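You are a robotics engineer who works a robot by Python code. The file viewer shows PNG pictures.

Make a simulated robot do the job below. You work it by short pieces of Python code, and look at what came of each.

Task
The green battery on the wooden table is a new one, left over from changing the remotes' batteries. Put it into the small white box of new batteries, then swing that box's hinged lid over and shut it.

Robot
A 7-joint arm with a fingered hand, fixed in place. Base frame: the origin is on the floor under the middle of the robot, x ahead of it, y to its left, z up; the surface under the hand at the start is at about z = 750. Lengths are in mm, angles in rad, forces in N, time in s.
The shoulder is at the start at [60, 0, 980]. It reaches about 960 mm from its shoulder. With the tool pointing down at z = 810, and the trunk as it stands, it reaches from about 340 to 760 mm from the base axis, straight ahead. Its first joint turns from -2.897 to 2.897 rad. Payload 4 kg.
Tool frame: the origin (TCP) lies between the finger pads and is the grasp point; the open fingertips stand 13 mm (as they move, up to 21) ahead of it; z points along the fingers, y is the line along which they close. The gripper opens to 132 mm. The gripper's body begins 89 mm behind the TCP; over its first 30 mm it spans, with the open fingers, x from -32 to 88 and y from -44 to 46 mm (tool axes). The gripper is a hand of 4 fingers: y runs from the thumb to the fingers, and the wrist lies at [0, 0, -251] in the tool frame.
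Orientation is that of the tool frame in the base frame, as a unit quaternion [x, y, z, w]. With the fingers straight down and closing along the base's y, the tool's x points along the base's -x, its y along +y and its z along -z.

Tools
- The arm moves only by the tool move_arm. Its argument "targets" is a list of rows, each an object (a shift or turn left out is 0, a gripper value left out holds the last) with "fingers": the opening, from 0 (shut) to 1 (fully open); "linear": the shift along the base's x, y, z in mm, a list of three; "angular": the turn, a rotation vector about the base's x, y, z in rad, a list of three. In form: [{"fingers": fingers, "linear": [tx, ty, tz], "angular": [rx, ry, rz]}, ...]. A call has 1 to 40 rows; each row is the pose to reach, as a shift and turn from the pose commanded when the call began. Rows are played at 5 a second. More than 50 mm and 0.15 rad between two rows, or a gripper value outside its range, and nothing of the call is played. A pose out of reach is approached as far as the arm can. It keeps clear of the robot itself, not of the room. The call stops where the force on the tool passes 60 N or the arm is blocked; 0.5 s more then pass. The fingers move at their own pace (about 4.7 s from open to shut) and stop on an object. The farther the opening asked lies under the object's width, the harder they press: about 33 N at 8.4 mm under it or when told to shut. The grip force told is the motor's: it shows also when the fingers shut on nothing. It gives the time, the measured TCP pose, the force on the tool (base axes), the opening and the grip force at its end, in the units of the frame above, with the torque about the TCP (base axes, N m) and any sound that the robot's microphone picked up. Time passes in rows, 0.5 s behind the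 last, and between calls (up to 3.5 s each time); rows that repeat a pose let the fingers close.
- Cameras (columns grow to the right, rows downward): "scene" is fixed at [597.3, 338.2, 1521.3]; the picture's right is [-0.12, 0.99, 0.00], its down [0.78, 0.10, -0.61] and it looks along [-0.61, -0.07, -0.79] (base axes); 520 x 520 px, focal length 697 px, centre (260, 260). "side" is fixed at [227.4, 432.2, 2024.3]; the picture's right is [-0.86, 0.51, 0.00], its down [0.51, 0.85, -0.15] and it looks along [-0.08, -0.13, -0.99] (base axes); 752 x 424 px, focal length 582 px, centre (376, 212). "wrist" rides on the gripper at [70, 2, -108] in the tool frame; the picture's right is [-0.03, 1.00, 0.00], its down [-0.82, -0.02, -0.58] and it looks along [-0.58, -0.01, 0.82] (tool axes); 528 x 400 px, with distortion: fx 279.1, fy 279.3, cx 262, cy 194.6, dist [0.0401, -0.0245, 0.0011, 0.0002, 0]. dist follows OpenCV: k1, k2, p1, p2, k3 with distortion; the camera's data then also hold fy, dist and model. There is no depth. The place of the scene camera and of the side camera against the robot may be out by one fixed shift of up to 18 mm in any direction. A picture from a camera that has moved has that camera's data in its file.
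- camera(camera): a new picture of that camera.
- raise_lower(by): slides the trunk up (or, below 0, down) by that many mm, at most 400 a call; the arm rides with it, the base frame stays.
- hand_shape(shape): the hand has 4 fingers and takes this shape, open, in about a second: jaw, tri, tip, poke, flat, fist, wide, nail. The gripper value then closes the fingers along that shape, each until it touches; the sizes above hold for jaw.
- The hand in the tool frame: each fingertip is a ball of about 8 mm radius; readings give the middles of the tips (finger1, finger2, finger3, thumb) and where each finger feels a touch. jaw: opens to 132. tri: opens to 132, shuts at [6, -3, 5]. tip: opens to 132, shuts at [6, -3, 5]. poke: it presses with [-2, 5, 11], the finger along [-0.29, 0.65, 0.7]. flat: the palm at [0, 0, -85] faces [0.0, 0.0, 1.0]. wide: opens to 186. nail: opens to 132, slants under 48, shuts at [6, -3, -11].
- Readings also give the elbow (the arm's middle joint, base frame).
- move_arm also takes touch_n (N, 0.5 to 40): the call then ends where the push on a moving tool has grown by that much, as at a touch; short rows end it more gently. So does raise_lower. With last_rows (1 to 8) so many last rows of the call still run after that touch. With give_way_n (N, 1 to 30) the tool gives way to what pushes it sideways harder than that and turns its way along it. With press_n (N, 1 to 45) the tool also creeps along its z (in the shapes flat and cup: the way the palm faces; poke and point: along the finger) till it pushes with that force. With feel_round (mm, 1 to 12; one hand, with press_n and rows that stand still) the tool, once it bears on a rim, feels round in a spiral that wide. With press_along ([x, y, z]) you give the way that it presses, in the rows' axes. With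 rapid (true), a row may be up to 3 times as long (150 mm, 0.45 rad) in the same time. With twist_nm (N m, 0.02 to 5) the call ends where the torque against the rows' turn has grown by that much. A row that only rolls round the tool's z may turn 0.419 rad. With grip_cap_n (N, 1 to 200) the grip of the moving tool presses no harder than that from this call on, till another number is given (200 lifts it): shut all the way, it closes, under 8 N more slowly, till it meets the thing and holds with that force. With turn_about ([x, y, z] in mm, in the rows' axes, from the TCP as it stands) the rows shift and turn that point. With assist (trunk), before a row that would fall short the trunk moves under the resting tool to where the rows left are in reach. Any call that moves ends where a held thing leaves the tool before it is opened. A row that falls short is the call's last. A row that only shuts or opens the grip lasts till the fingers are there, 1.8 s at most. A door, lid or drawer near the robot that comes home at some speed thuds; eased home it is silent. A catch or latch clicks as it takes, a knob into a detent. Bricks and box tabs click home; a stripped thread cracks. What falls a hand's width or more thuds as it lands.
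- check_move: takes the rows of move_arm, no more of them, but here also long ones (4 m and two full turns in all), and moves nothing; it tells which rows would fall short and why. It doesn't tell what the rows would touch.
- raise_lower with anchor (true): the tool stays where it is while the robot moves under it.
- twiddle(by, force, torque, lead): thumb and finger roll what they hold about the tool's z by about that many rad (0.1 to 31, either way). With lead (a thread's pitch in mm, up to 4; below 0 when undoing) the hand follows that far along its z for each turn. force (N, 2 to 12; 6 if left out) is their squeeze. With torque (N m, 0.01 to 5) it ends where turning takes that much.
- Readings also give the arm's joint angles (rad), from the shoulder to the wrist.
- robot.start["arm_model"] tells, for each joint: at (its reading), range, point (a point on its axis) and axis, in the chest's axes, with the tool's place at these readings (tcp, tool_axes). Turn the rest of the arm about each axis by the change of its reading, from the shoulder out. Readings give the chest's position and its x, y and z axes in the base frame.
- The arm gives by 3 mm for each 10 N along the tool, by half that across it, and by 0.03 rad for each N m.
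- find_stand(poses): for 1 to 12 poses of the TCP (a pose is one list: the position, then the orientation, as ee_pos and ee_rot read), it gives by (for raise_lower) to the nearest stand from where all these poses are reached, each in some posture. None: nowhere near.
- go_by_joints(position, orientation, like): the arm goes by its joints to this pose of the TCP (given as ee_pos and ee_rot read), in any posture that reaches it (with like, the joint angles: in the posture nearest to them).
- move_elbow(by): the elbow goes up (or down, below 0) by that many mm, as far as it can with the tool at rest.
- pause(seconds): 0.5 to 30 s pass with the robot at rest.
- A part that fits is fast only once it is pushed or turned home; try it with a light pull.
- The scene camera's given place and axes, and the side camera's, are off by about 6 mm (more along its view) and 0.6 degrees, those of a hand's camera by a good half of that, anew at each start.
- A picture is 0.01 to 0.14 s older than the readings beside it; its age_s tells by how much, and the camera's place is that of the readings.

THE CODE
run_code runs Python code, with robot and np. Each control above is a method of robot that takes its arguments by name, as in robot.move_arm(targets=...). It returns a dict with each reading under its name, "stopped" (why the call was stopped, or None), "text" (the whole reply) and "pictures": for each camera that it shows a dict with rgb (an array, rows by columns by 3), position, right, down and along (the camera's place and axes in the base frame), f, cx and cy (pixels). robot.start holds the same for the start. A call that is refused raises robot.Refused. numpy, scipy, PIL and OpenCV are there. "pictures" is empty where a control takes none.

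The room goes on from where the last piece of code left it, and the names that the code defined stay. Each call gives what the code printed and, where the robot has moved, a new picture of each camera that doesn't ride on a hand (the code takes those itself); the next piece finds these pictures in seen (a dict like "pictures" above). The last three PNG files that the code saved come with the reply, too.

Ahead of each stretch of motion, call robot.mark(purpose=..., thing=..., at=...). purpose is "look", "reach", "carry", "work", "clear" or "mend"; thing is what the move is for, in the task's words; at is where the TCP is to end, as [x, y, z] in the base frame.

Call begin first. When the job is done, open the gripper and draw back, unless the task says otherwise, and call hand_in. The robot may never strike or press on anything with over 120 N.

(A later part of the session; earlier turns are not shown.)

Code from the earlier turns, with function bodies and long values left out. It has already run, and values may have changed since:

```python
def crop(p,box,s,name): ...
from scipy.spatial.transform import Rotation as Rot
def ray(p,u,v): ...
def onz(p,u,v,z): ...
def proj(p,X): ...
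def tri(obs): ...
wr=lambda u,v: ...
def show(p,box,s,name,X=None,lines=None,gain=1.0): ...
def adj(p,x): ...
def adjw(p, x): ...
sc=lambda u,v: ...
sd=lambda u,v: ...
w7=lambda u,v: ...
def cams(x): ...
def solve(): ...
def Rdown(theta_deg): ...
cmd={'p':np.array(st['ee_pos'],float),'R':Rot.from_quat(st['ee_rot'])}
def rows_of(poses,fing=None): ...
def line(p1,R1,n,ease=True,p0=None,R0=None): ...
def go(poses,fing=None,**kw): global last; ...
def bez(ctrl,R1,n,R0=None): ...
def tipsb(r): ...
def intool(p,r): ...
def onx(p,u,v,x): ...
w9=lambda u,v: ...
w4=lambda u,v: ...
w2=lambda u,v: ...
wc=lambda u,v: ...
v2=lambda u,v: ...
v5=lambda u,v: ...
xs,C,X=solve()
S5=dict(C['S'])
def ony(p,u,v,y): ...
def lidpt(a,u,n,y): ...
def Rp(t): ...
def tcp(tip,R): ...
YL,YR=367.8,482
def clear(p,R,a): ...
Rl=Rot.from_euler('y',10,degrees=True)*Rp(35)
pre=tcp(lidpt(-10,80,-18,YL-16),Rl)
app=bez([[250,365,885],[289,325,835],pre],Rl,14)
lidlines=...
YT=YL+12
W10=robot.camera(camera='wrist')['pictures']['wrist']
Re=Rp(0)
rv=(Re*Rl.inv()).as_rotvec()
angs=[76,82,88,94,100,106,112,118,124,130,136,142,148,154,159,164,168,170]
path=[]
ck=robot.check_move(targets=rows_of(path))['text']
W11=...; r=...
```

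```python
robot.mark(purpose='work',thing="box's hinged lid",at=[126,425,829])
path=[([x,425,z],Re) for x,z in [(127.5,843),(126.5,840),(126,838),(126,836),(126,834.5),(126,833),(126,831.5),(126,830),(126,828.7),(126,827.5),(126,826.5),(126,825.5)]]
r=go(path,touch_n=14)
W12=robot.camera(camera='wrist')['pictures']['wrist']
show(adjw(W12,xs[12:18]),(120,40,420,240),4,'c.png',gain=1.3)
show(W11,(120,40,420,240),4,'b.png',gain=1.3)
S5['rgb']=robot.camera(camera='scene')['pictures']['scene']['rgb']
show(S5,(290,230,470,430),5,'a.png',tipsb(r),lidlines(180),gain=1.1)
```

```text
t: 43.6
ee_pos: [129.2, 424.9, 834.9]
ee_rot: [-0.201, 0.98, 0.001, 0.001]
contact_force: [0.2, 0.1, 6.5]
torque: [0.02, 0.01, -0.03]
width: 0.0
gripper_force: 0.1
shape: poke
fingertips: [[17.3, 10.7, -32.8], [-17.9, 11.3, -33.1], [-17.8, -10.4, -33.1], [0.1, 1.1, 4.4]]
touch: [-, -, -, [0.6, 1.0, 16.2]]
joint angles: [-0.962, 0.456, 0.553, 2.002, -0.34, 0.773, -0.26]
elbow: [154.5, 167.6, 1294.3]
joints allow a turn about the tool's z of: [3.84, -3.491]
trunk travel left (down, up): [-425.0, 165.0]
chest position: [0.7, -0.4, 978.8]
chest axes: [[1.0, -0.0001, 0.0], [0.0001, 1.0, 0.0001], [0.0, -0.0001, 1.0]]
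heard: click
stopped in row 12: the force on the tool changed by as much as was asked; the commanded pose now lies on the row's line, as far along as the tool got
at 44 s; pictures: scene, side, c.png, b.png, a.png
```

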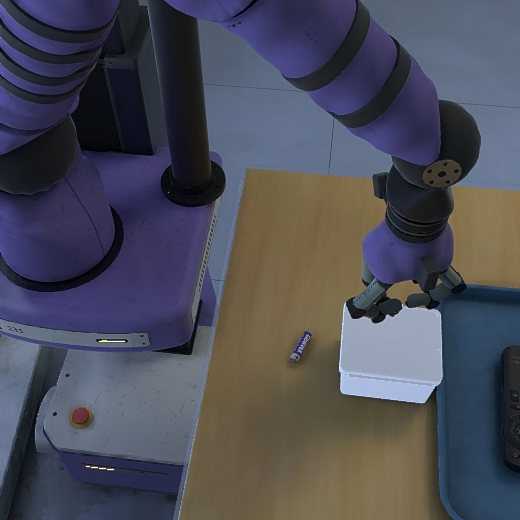

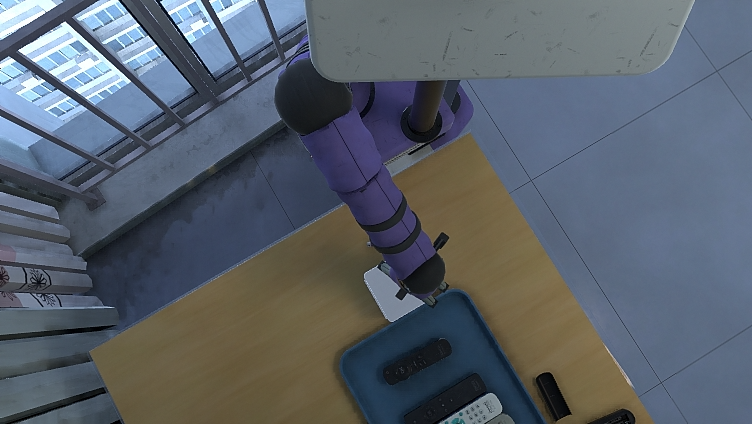

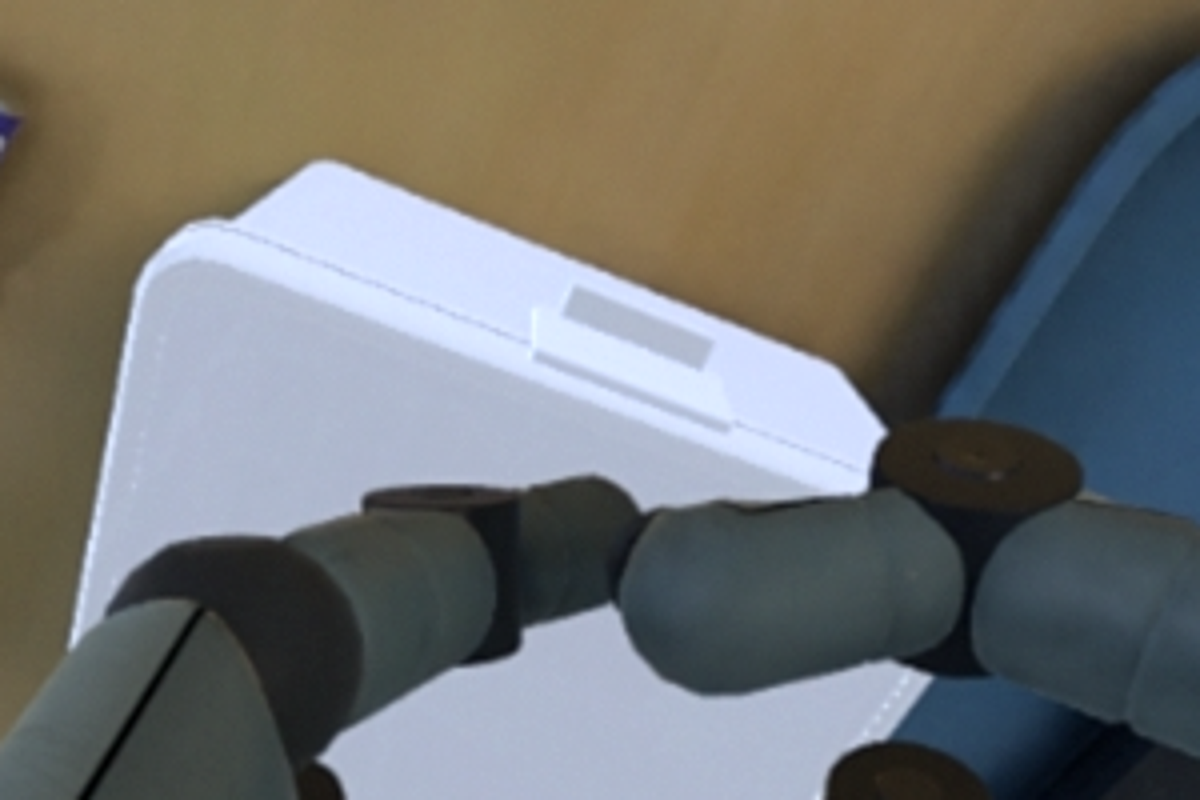

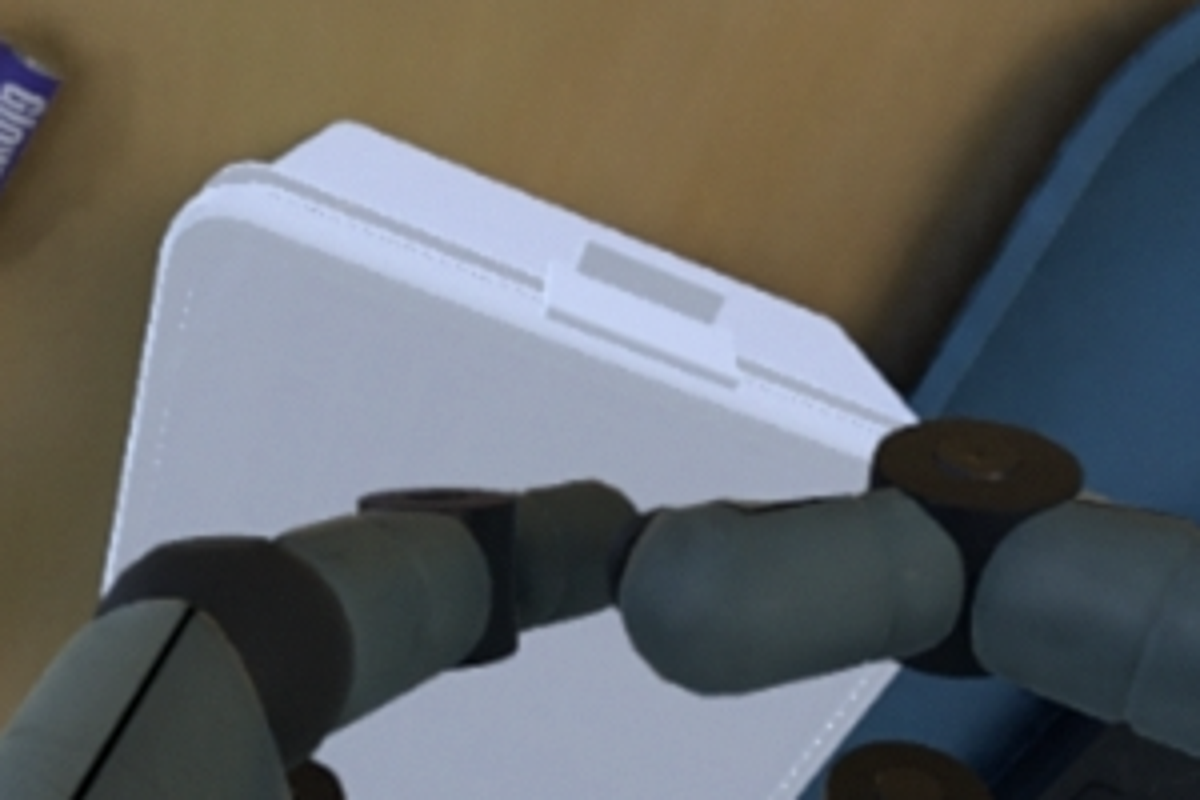

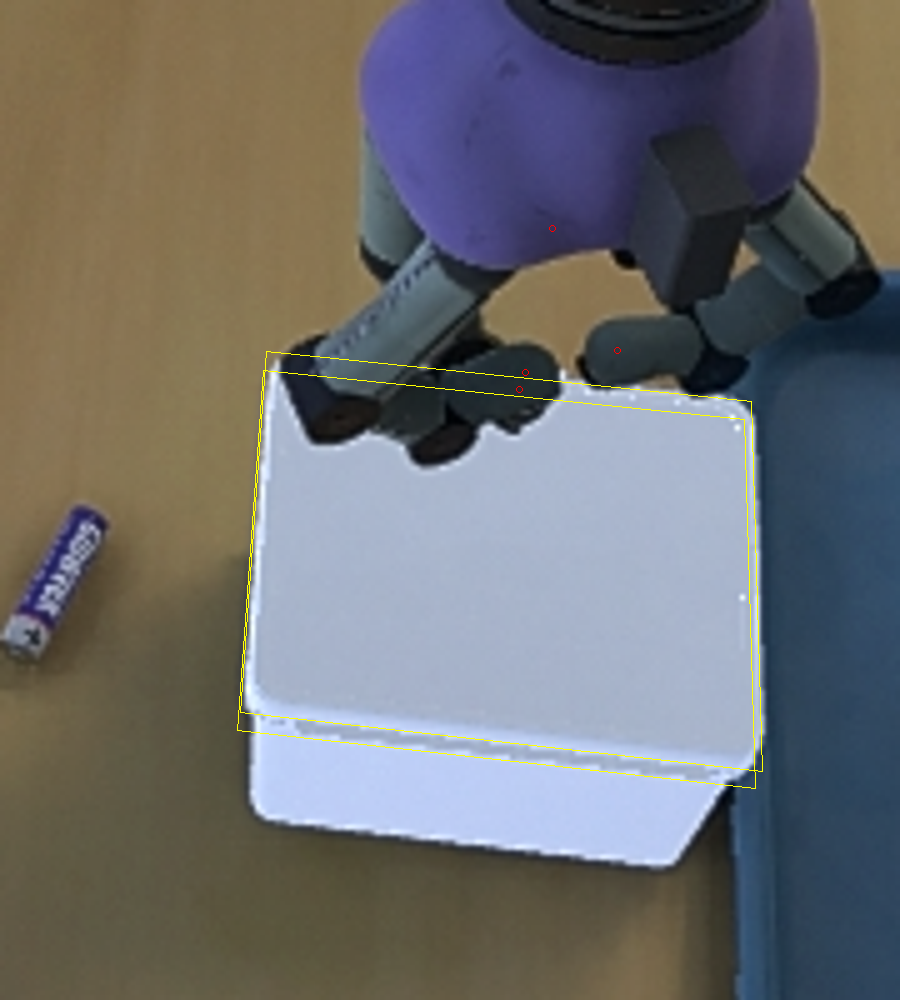

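```python
cmd['R']=Re
end=[80,435,960]
robot.mark(purpose='clear',thing='small white box',at=end)
r=go(bez([cmd['p']+[0,0,60],end],Re,8))
r=robot.hand_shape(shape='jaw');print(r['text'])
W13=robot.camera(camera='wrist')['pictures']['wrist']
show(W13,(0,0,528,400),2,'b.png',gain=1.2)
show(W13,(170,100,350,240),6,'c.png',gain=1.2)
S5['rgb']=robot.camera(camera='scene')['pictures']['scene']['rgb']
show(S5,(290,230,470,430),5,'a.png',None,lidlines(180),gain=1.1)
```

```text
t: 46.4
ee_pos: [77.4, 435.9, 956.4]
ee_rot: [-0.202, 0.979, 0.0, 0.001]
contact_force: [-0.6, -0.9, -0.1]
torque: [0.01, 0.01, 0.02]
width: 0.0
gripper_force: 0.1
shape: poke
fingertips: [[17.3, 10.7, -32.8], [-17.9, 11.3, -33.1], [-17.8, -10.4, -33.1], [0.8, -0.3, 4.5]]
joint angles: [-0.988, 0.291, 0.658, 1.813, -0.201, 1.103, -0.258]
elbow: [114.2, 125.2, 1326.0]
joints allow a turn about the tool's z of: [3.491, -3.665]
trunk travel left (down, up): [-425.0, 165.0]
chest position: [0.4, -0.1, 978.8]
chest axes: [[1.0, 0.0025, -0.0004], [-0.0025, 1.0, -0.0002], [0.0004, 0.0002, 1.0]]
t: 47.3
ee_pos: [80.0, 434.3, 957.3]
ee_rot: [-0.2, 0.98, 0.0, 0.001]
contact_force: [0.7, -0.5, -1.0]
torque: [0.01, 0.02, 0.0]
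width: 127.0
gripper_force: 0.0
shape: jaw
fingertips: [[17.7, 70.2, 5.6], [-18.6, 70.7, 5.9], [-17.8, -69.9, 5.9], [16.5, -71.0, 7.4]]
joint angles: [-0.984, 0.29, 0.658, 1.817, -0.199, 1.1, -0.26]
elbow: [114.8, 125.1, 1326.5]
trunk travel left (down, up): [-425.0, 165.0]
chest position: [0.9, -0.2, 978.8]
chest axes: [[1.0, 0.0002, -0.0001], [-0.0002, 1.0, -0.0001], [0.0001, 0.0001, 1.0]]
at 47 s; pictures: scene, side, b.png, c.png, a.png
```

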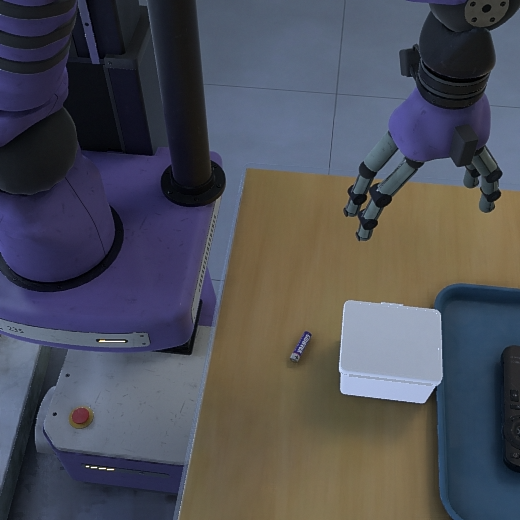

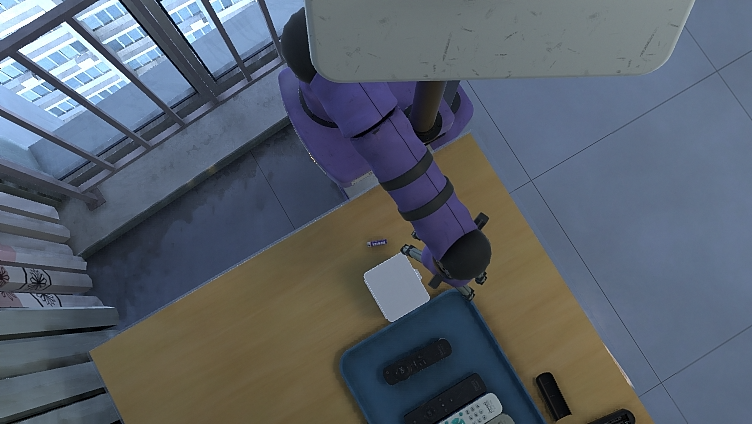

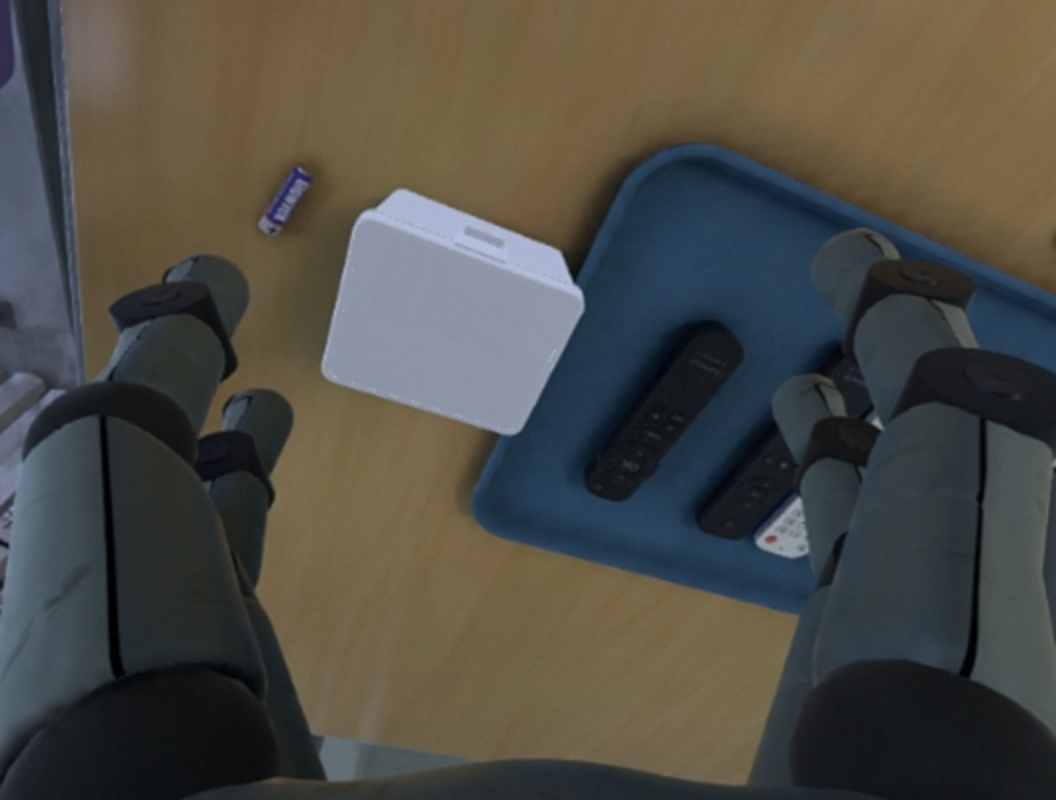

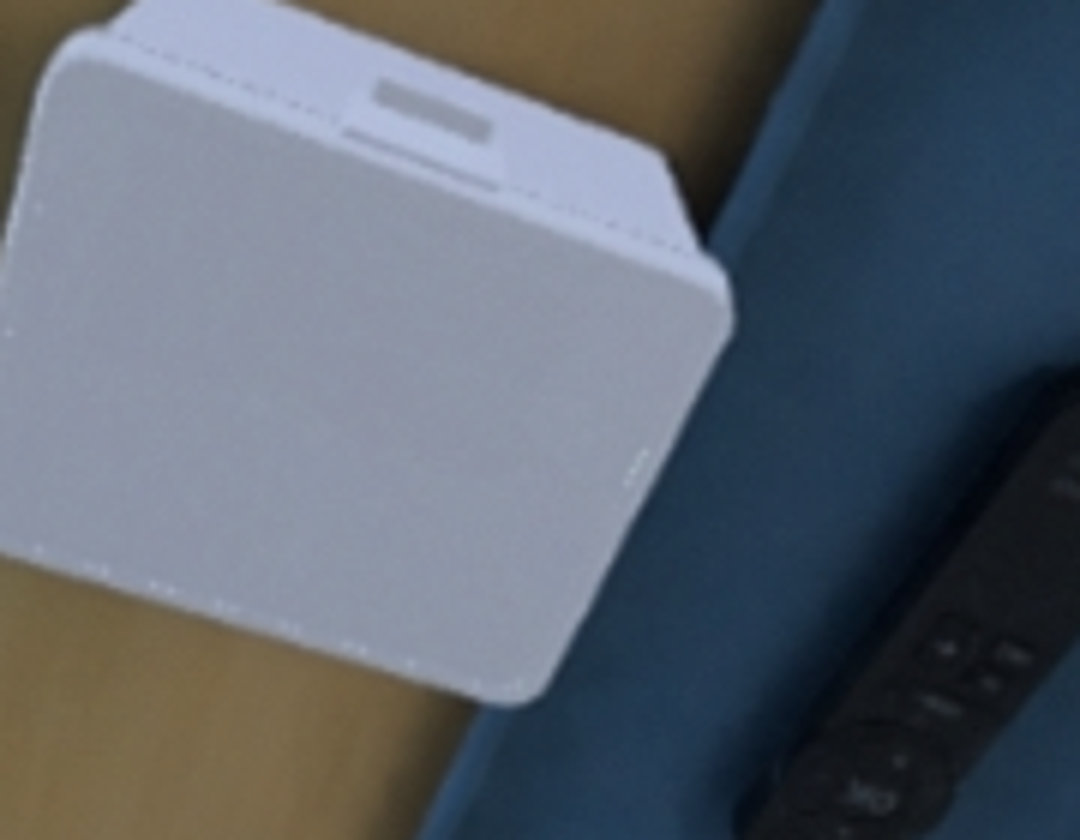

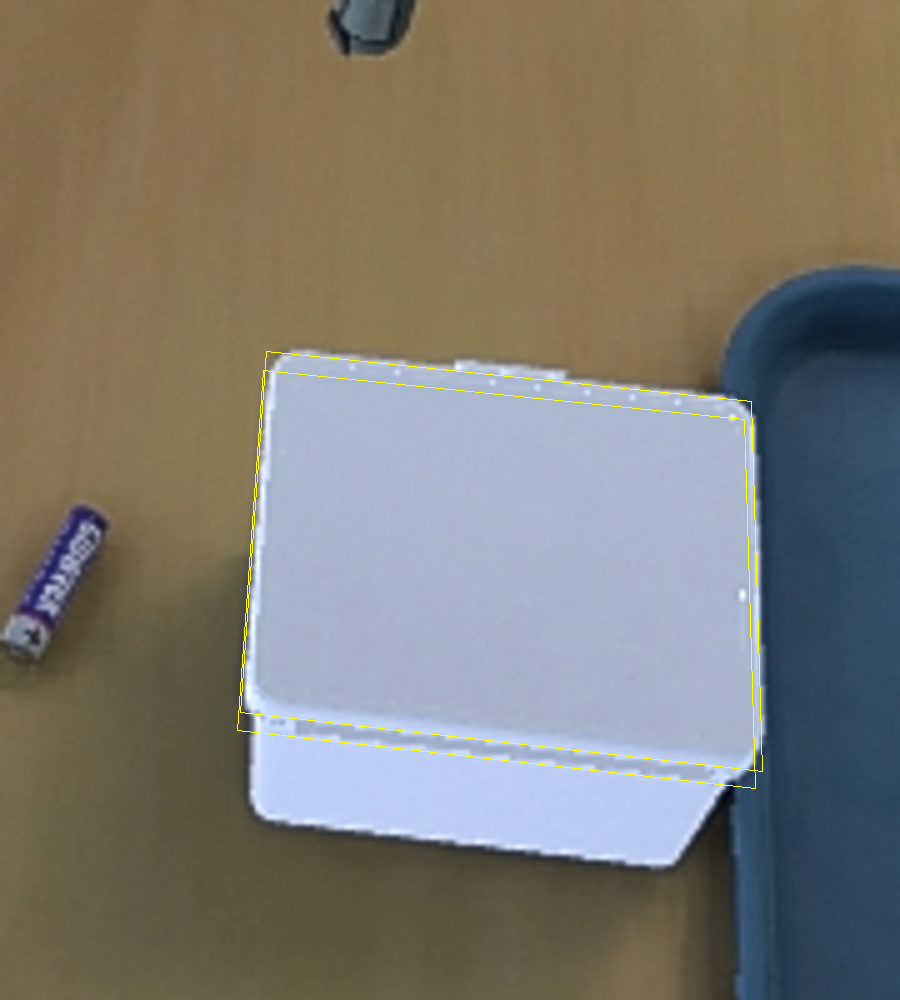

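Request:
hand_in()

```text
Handed in.
```

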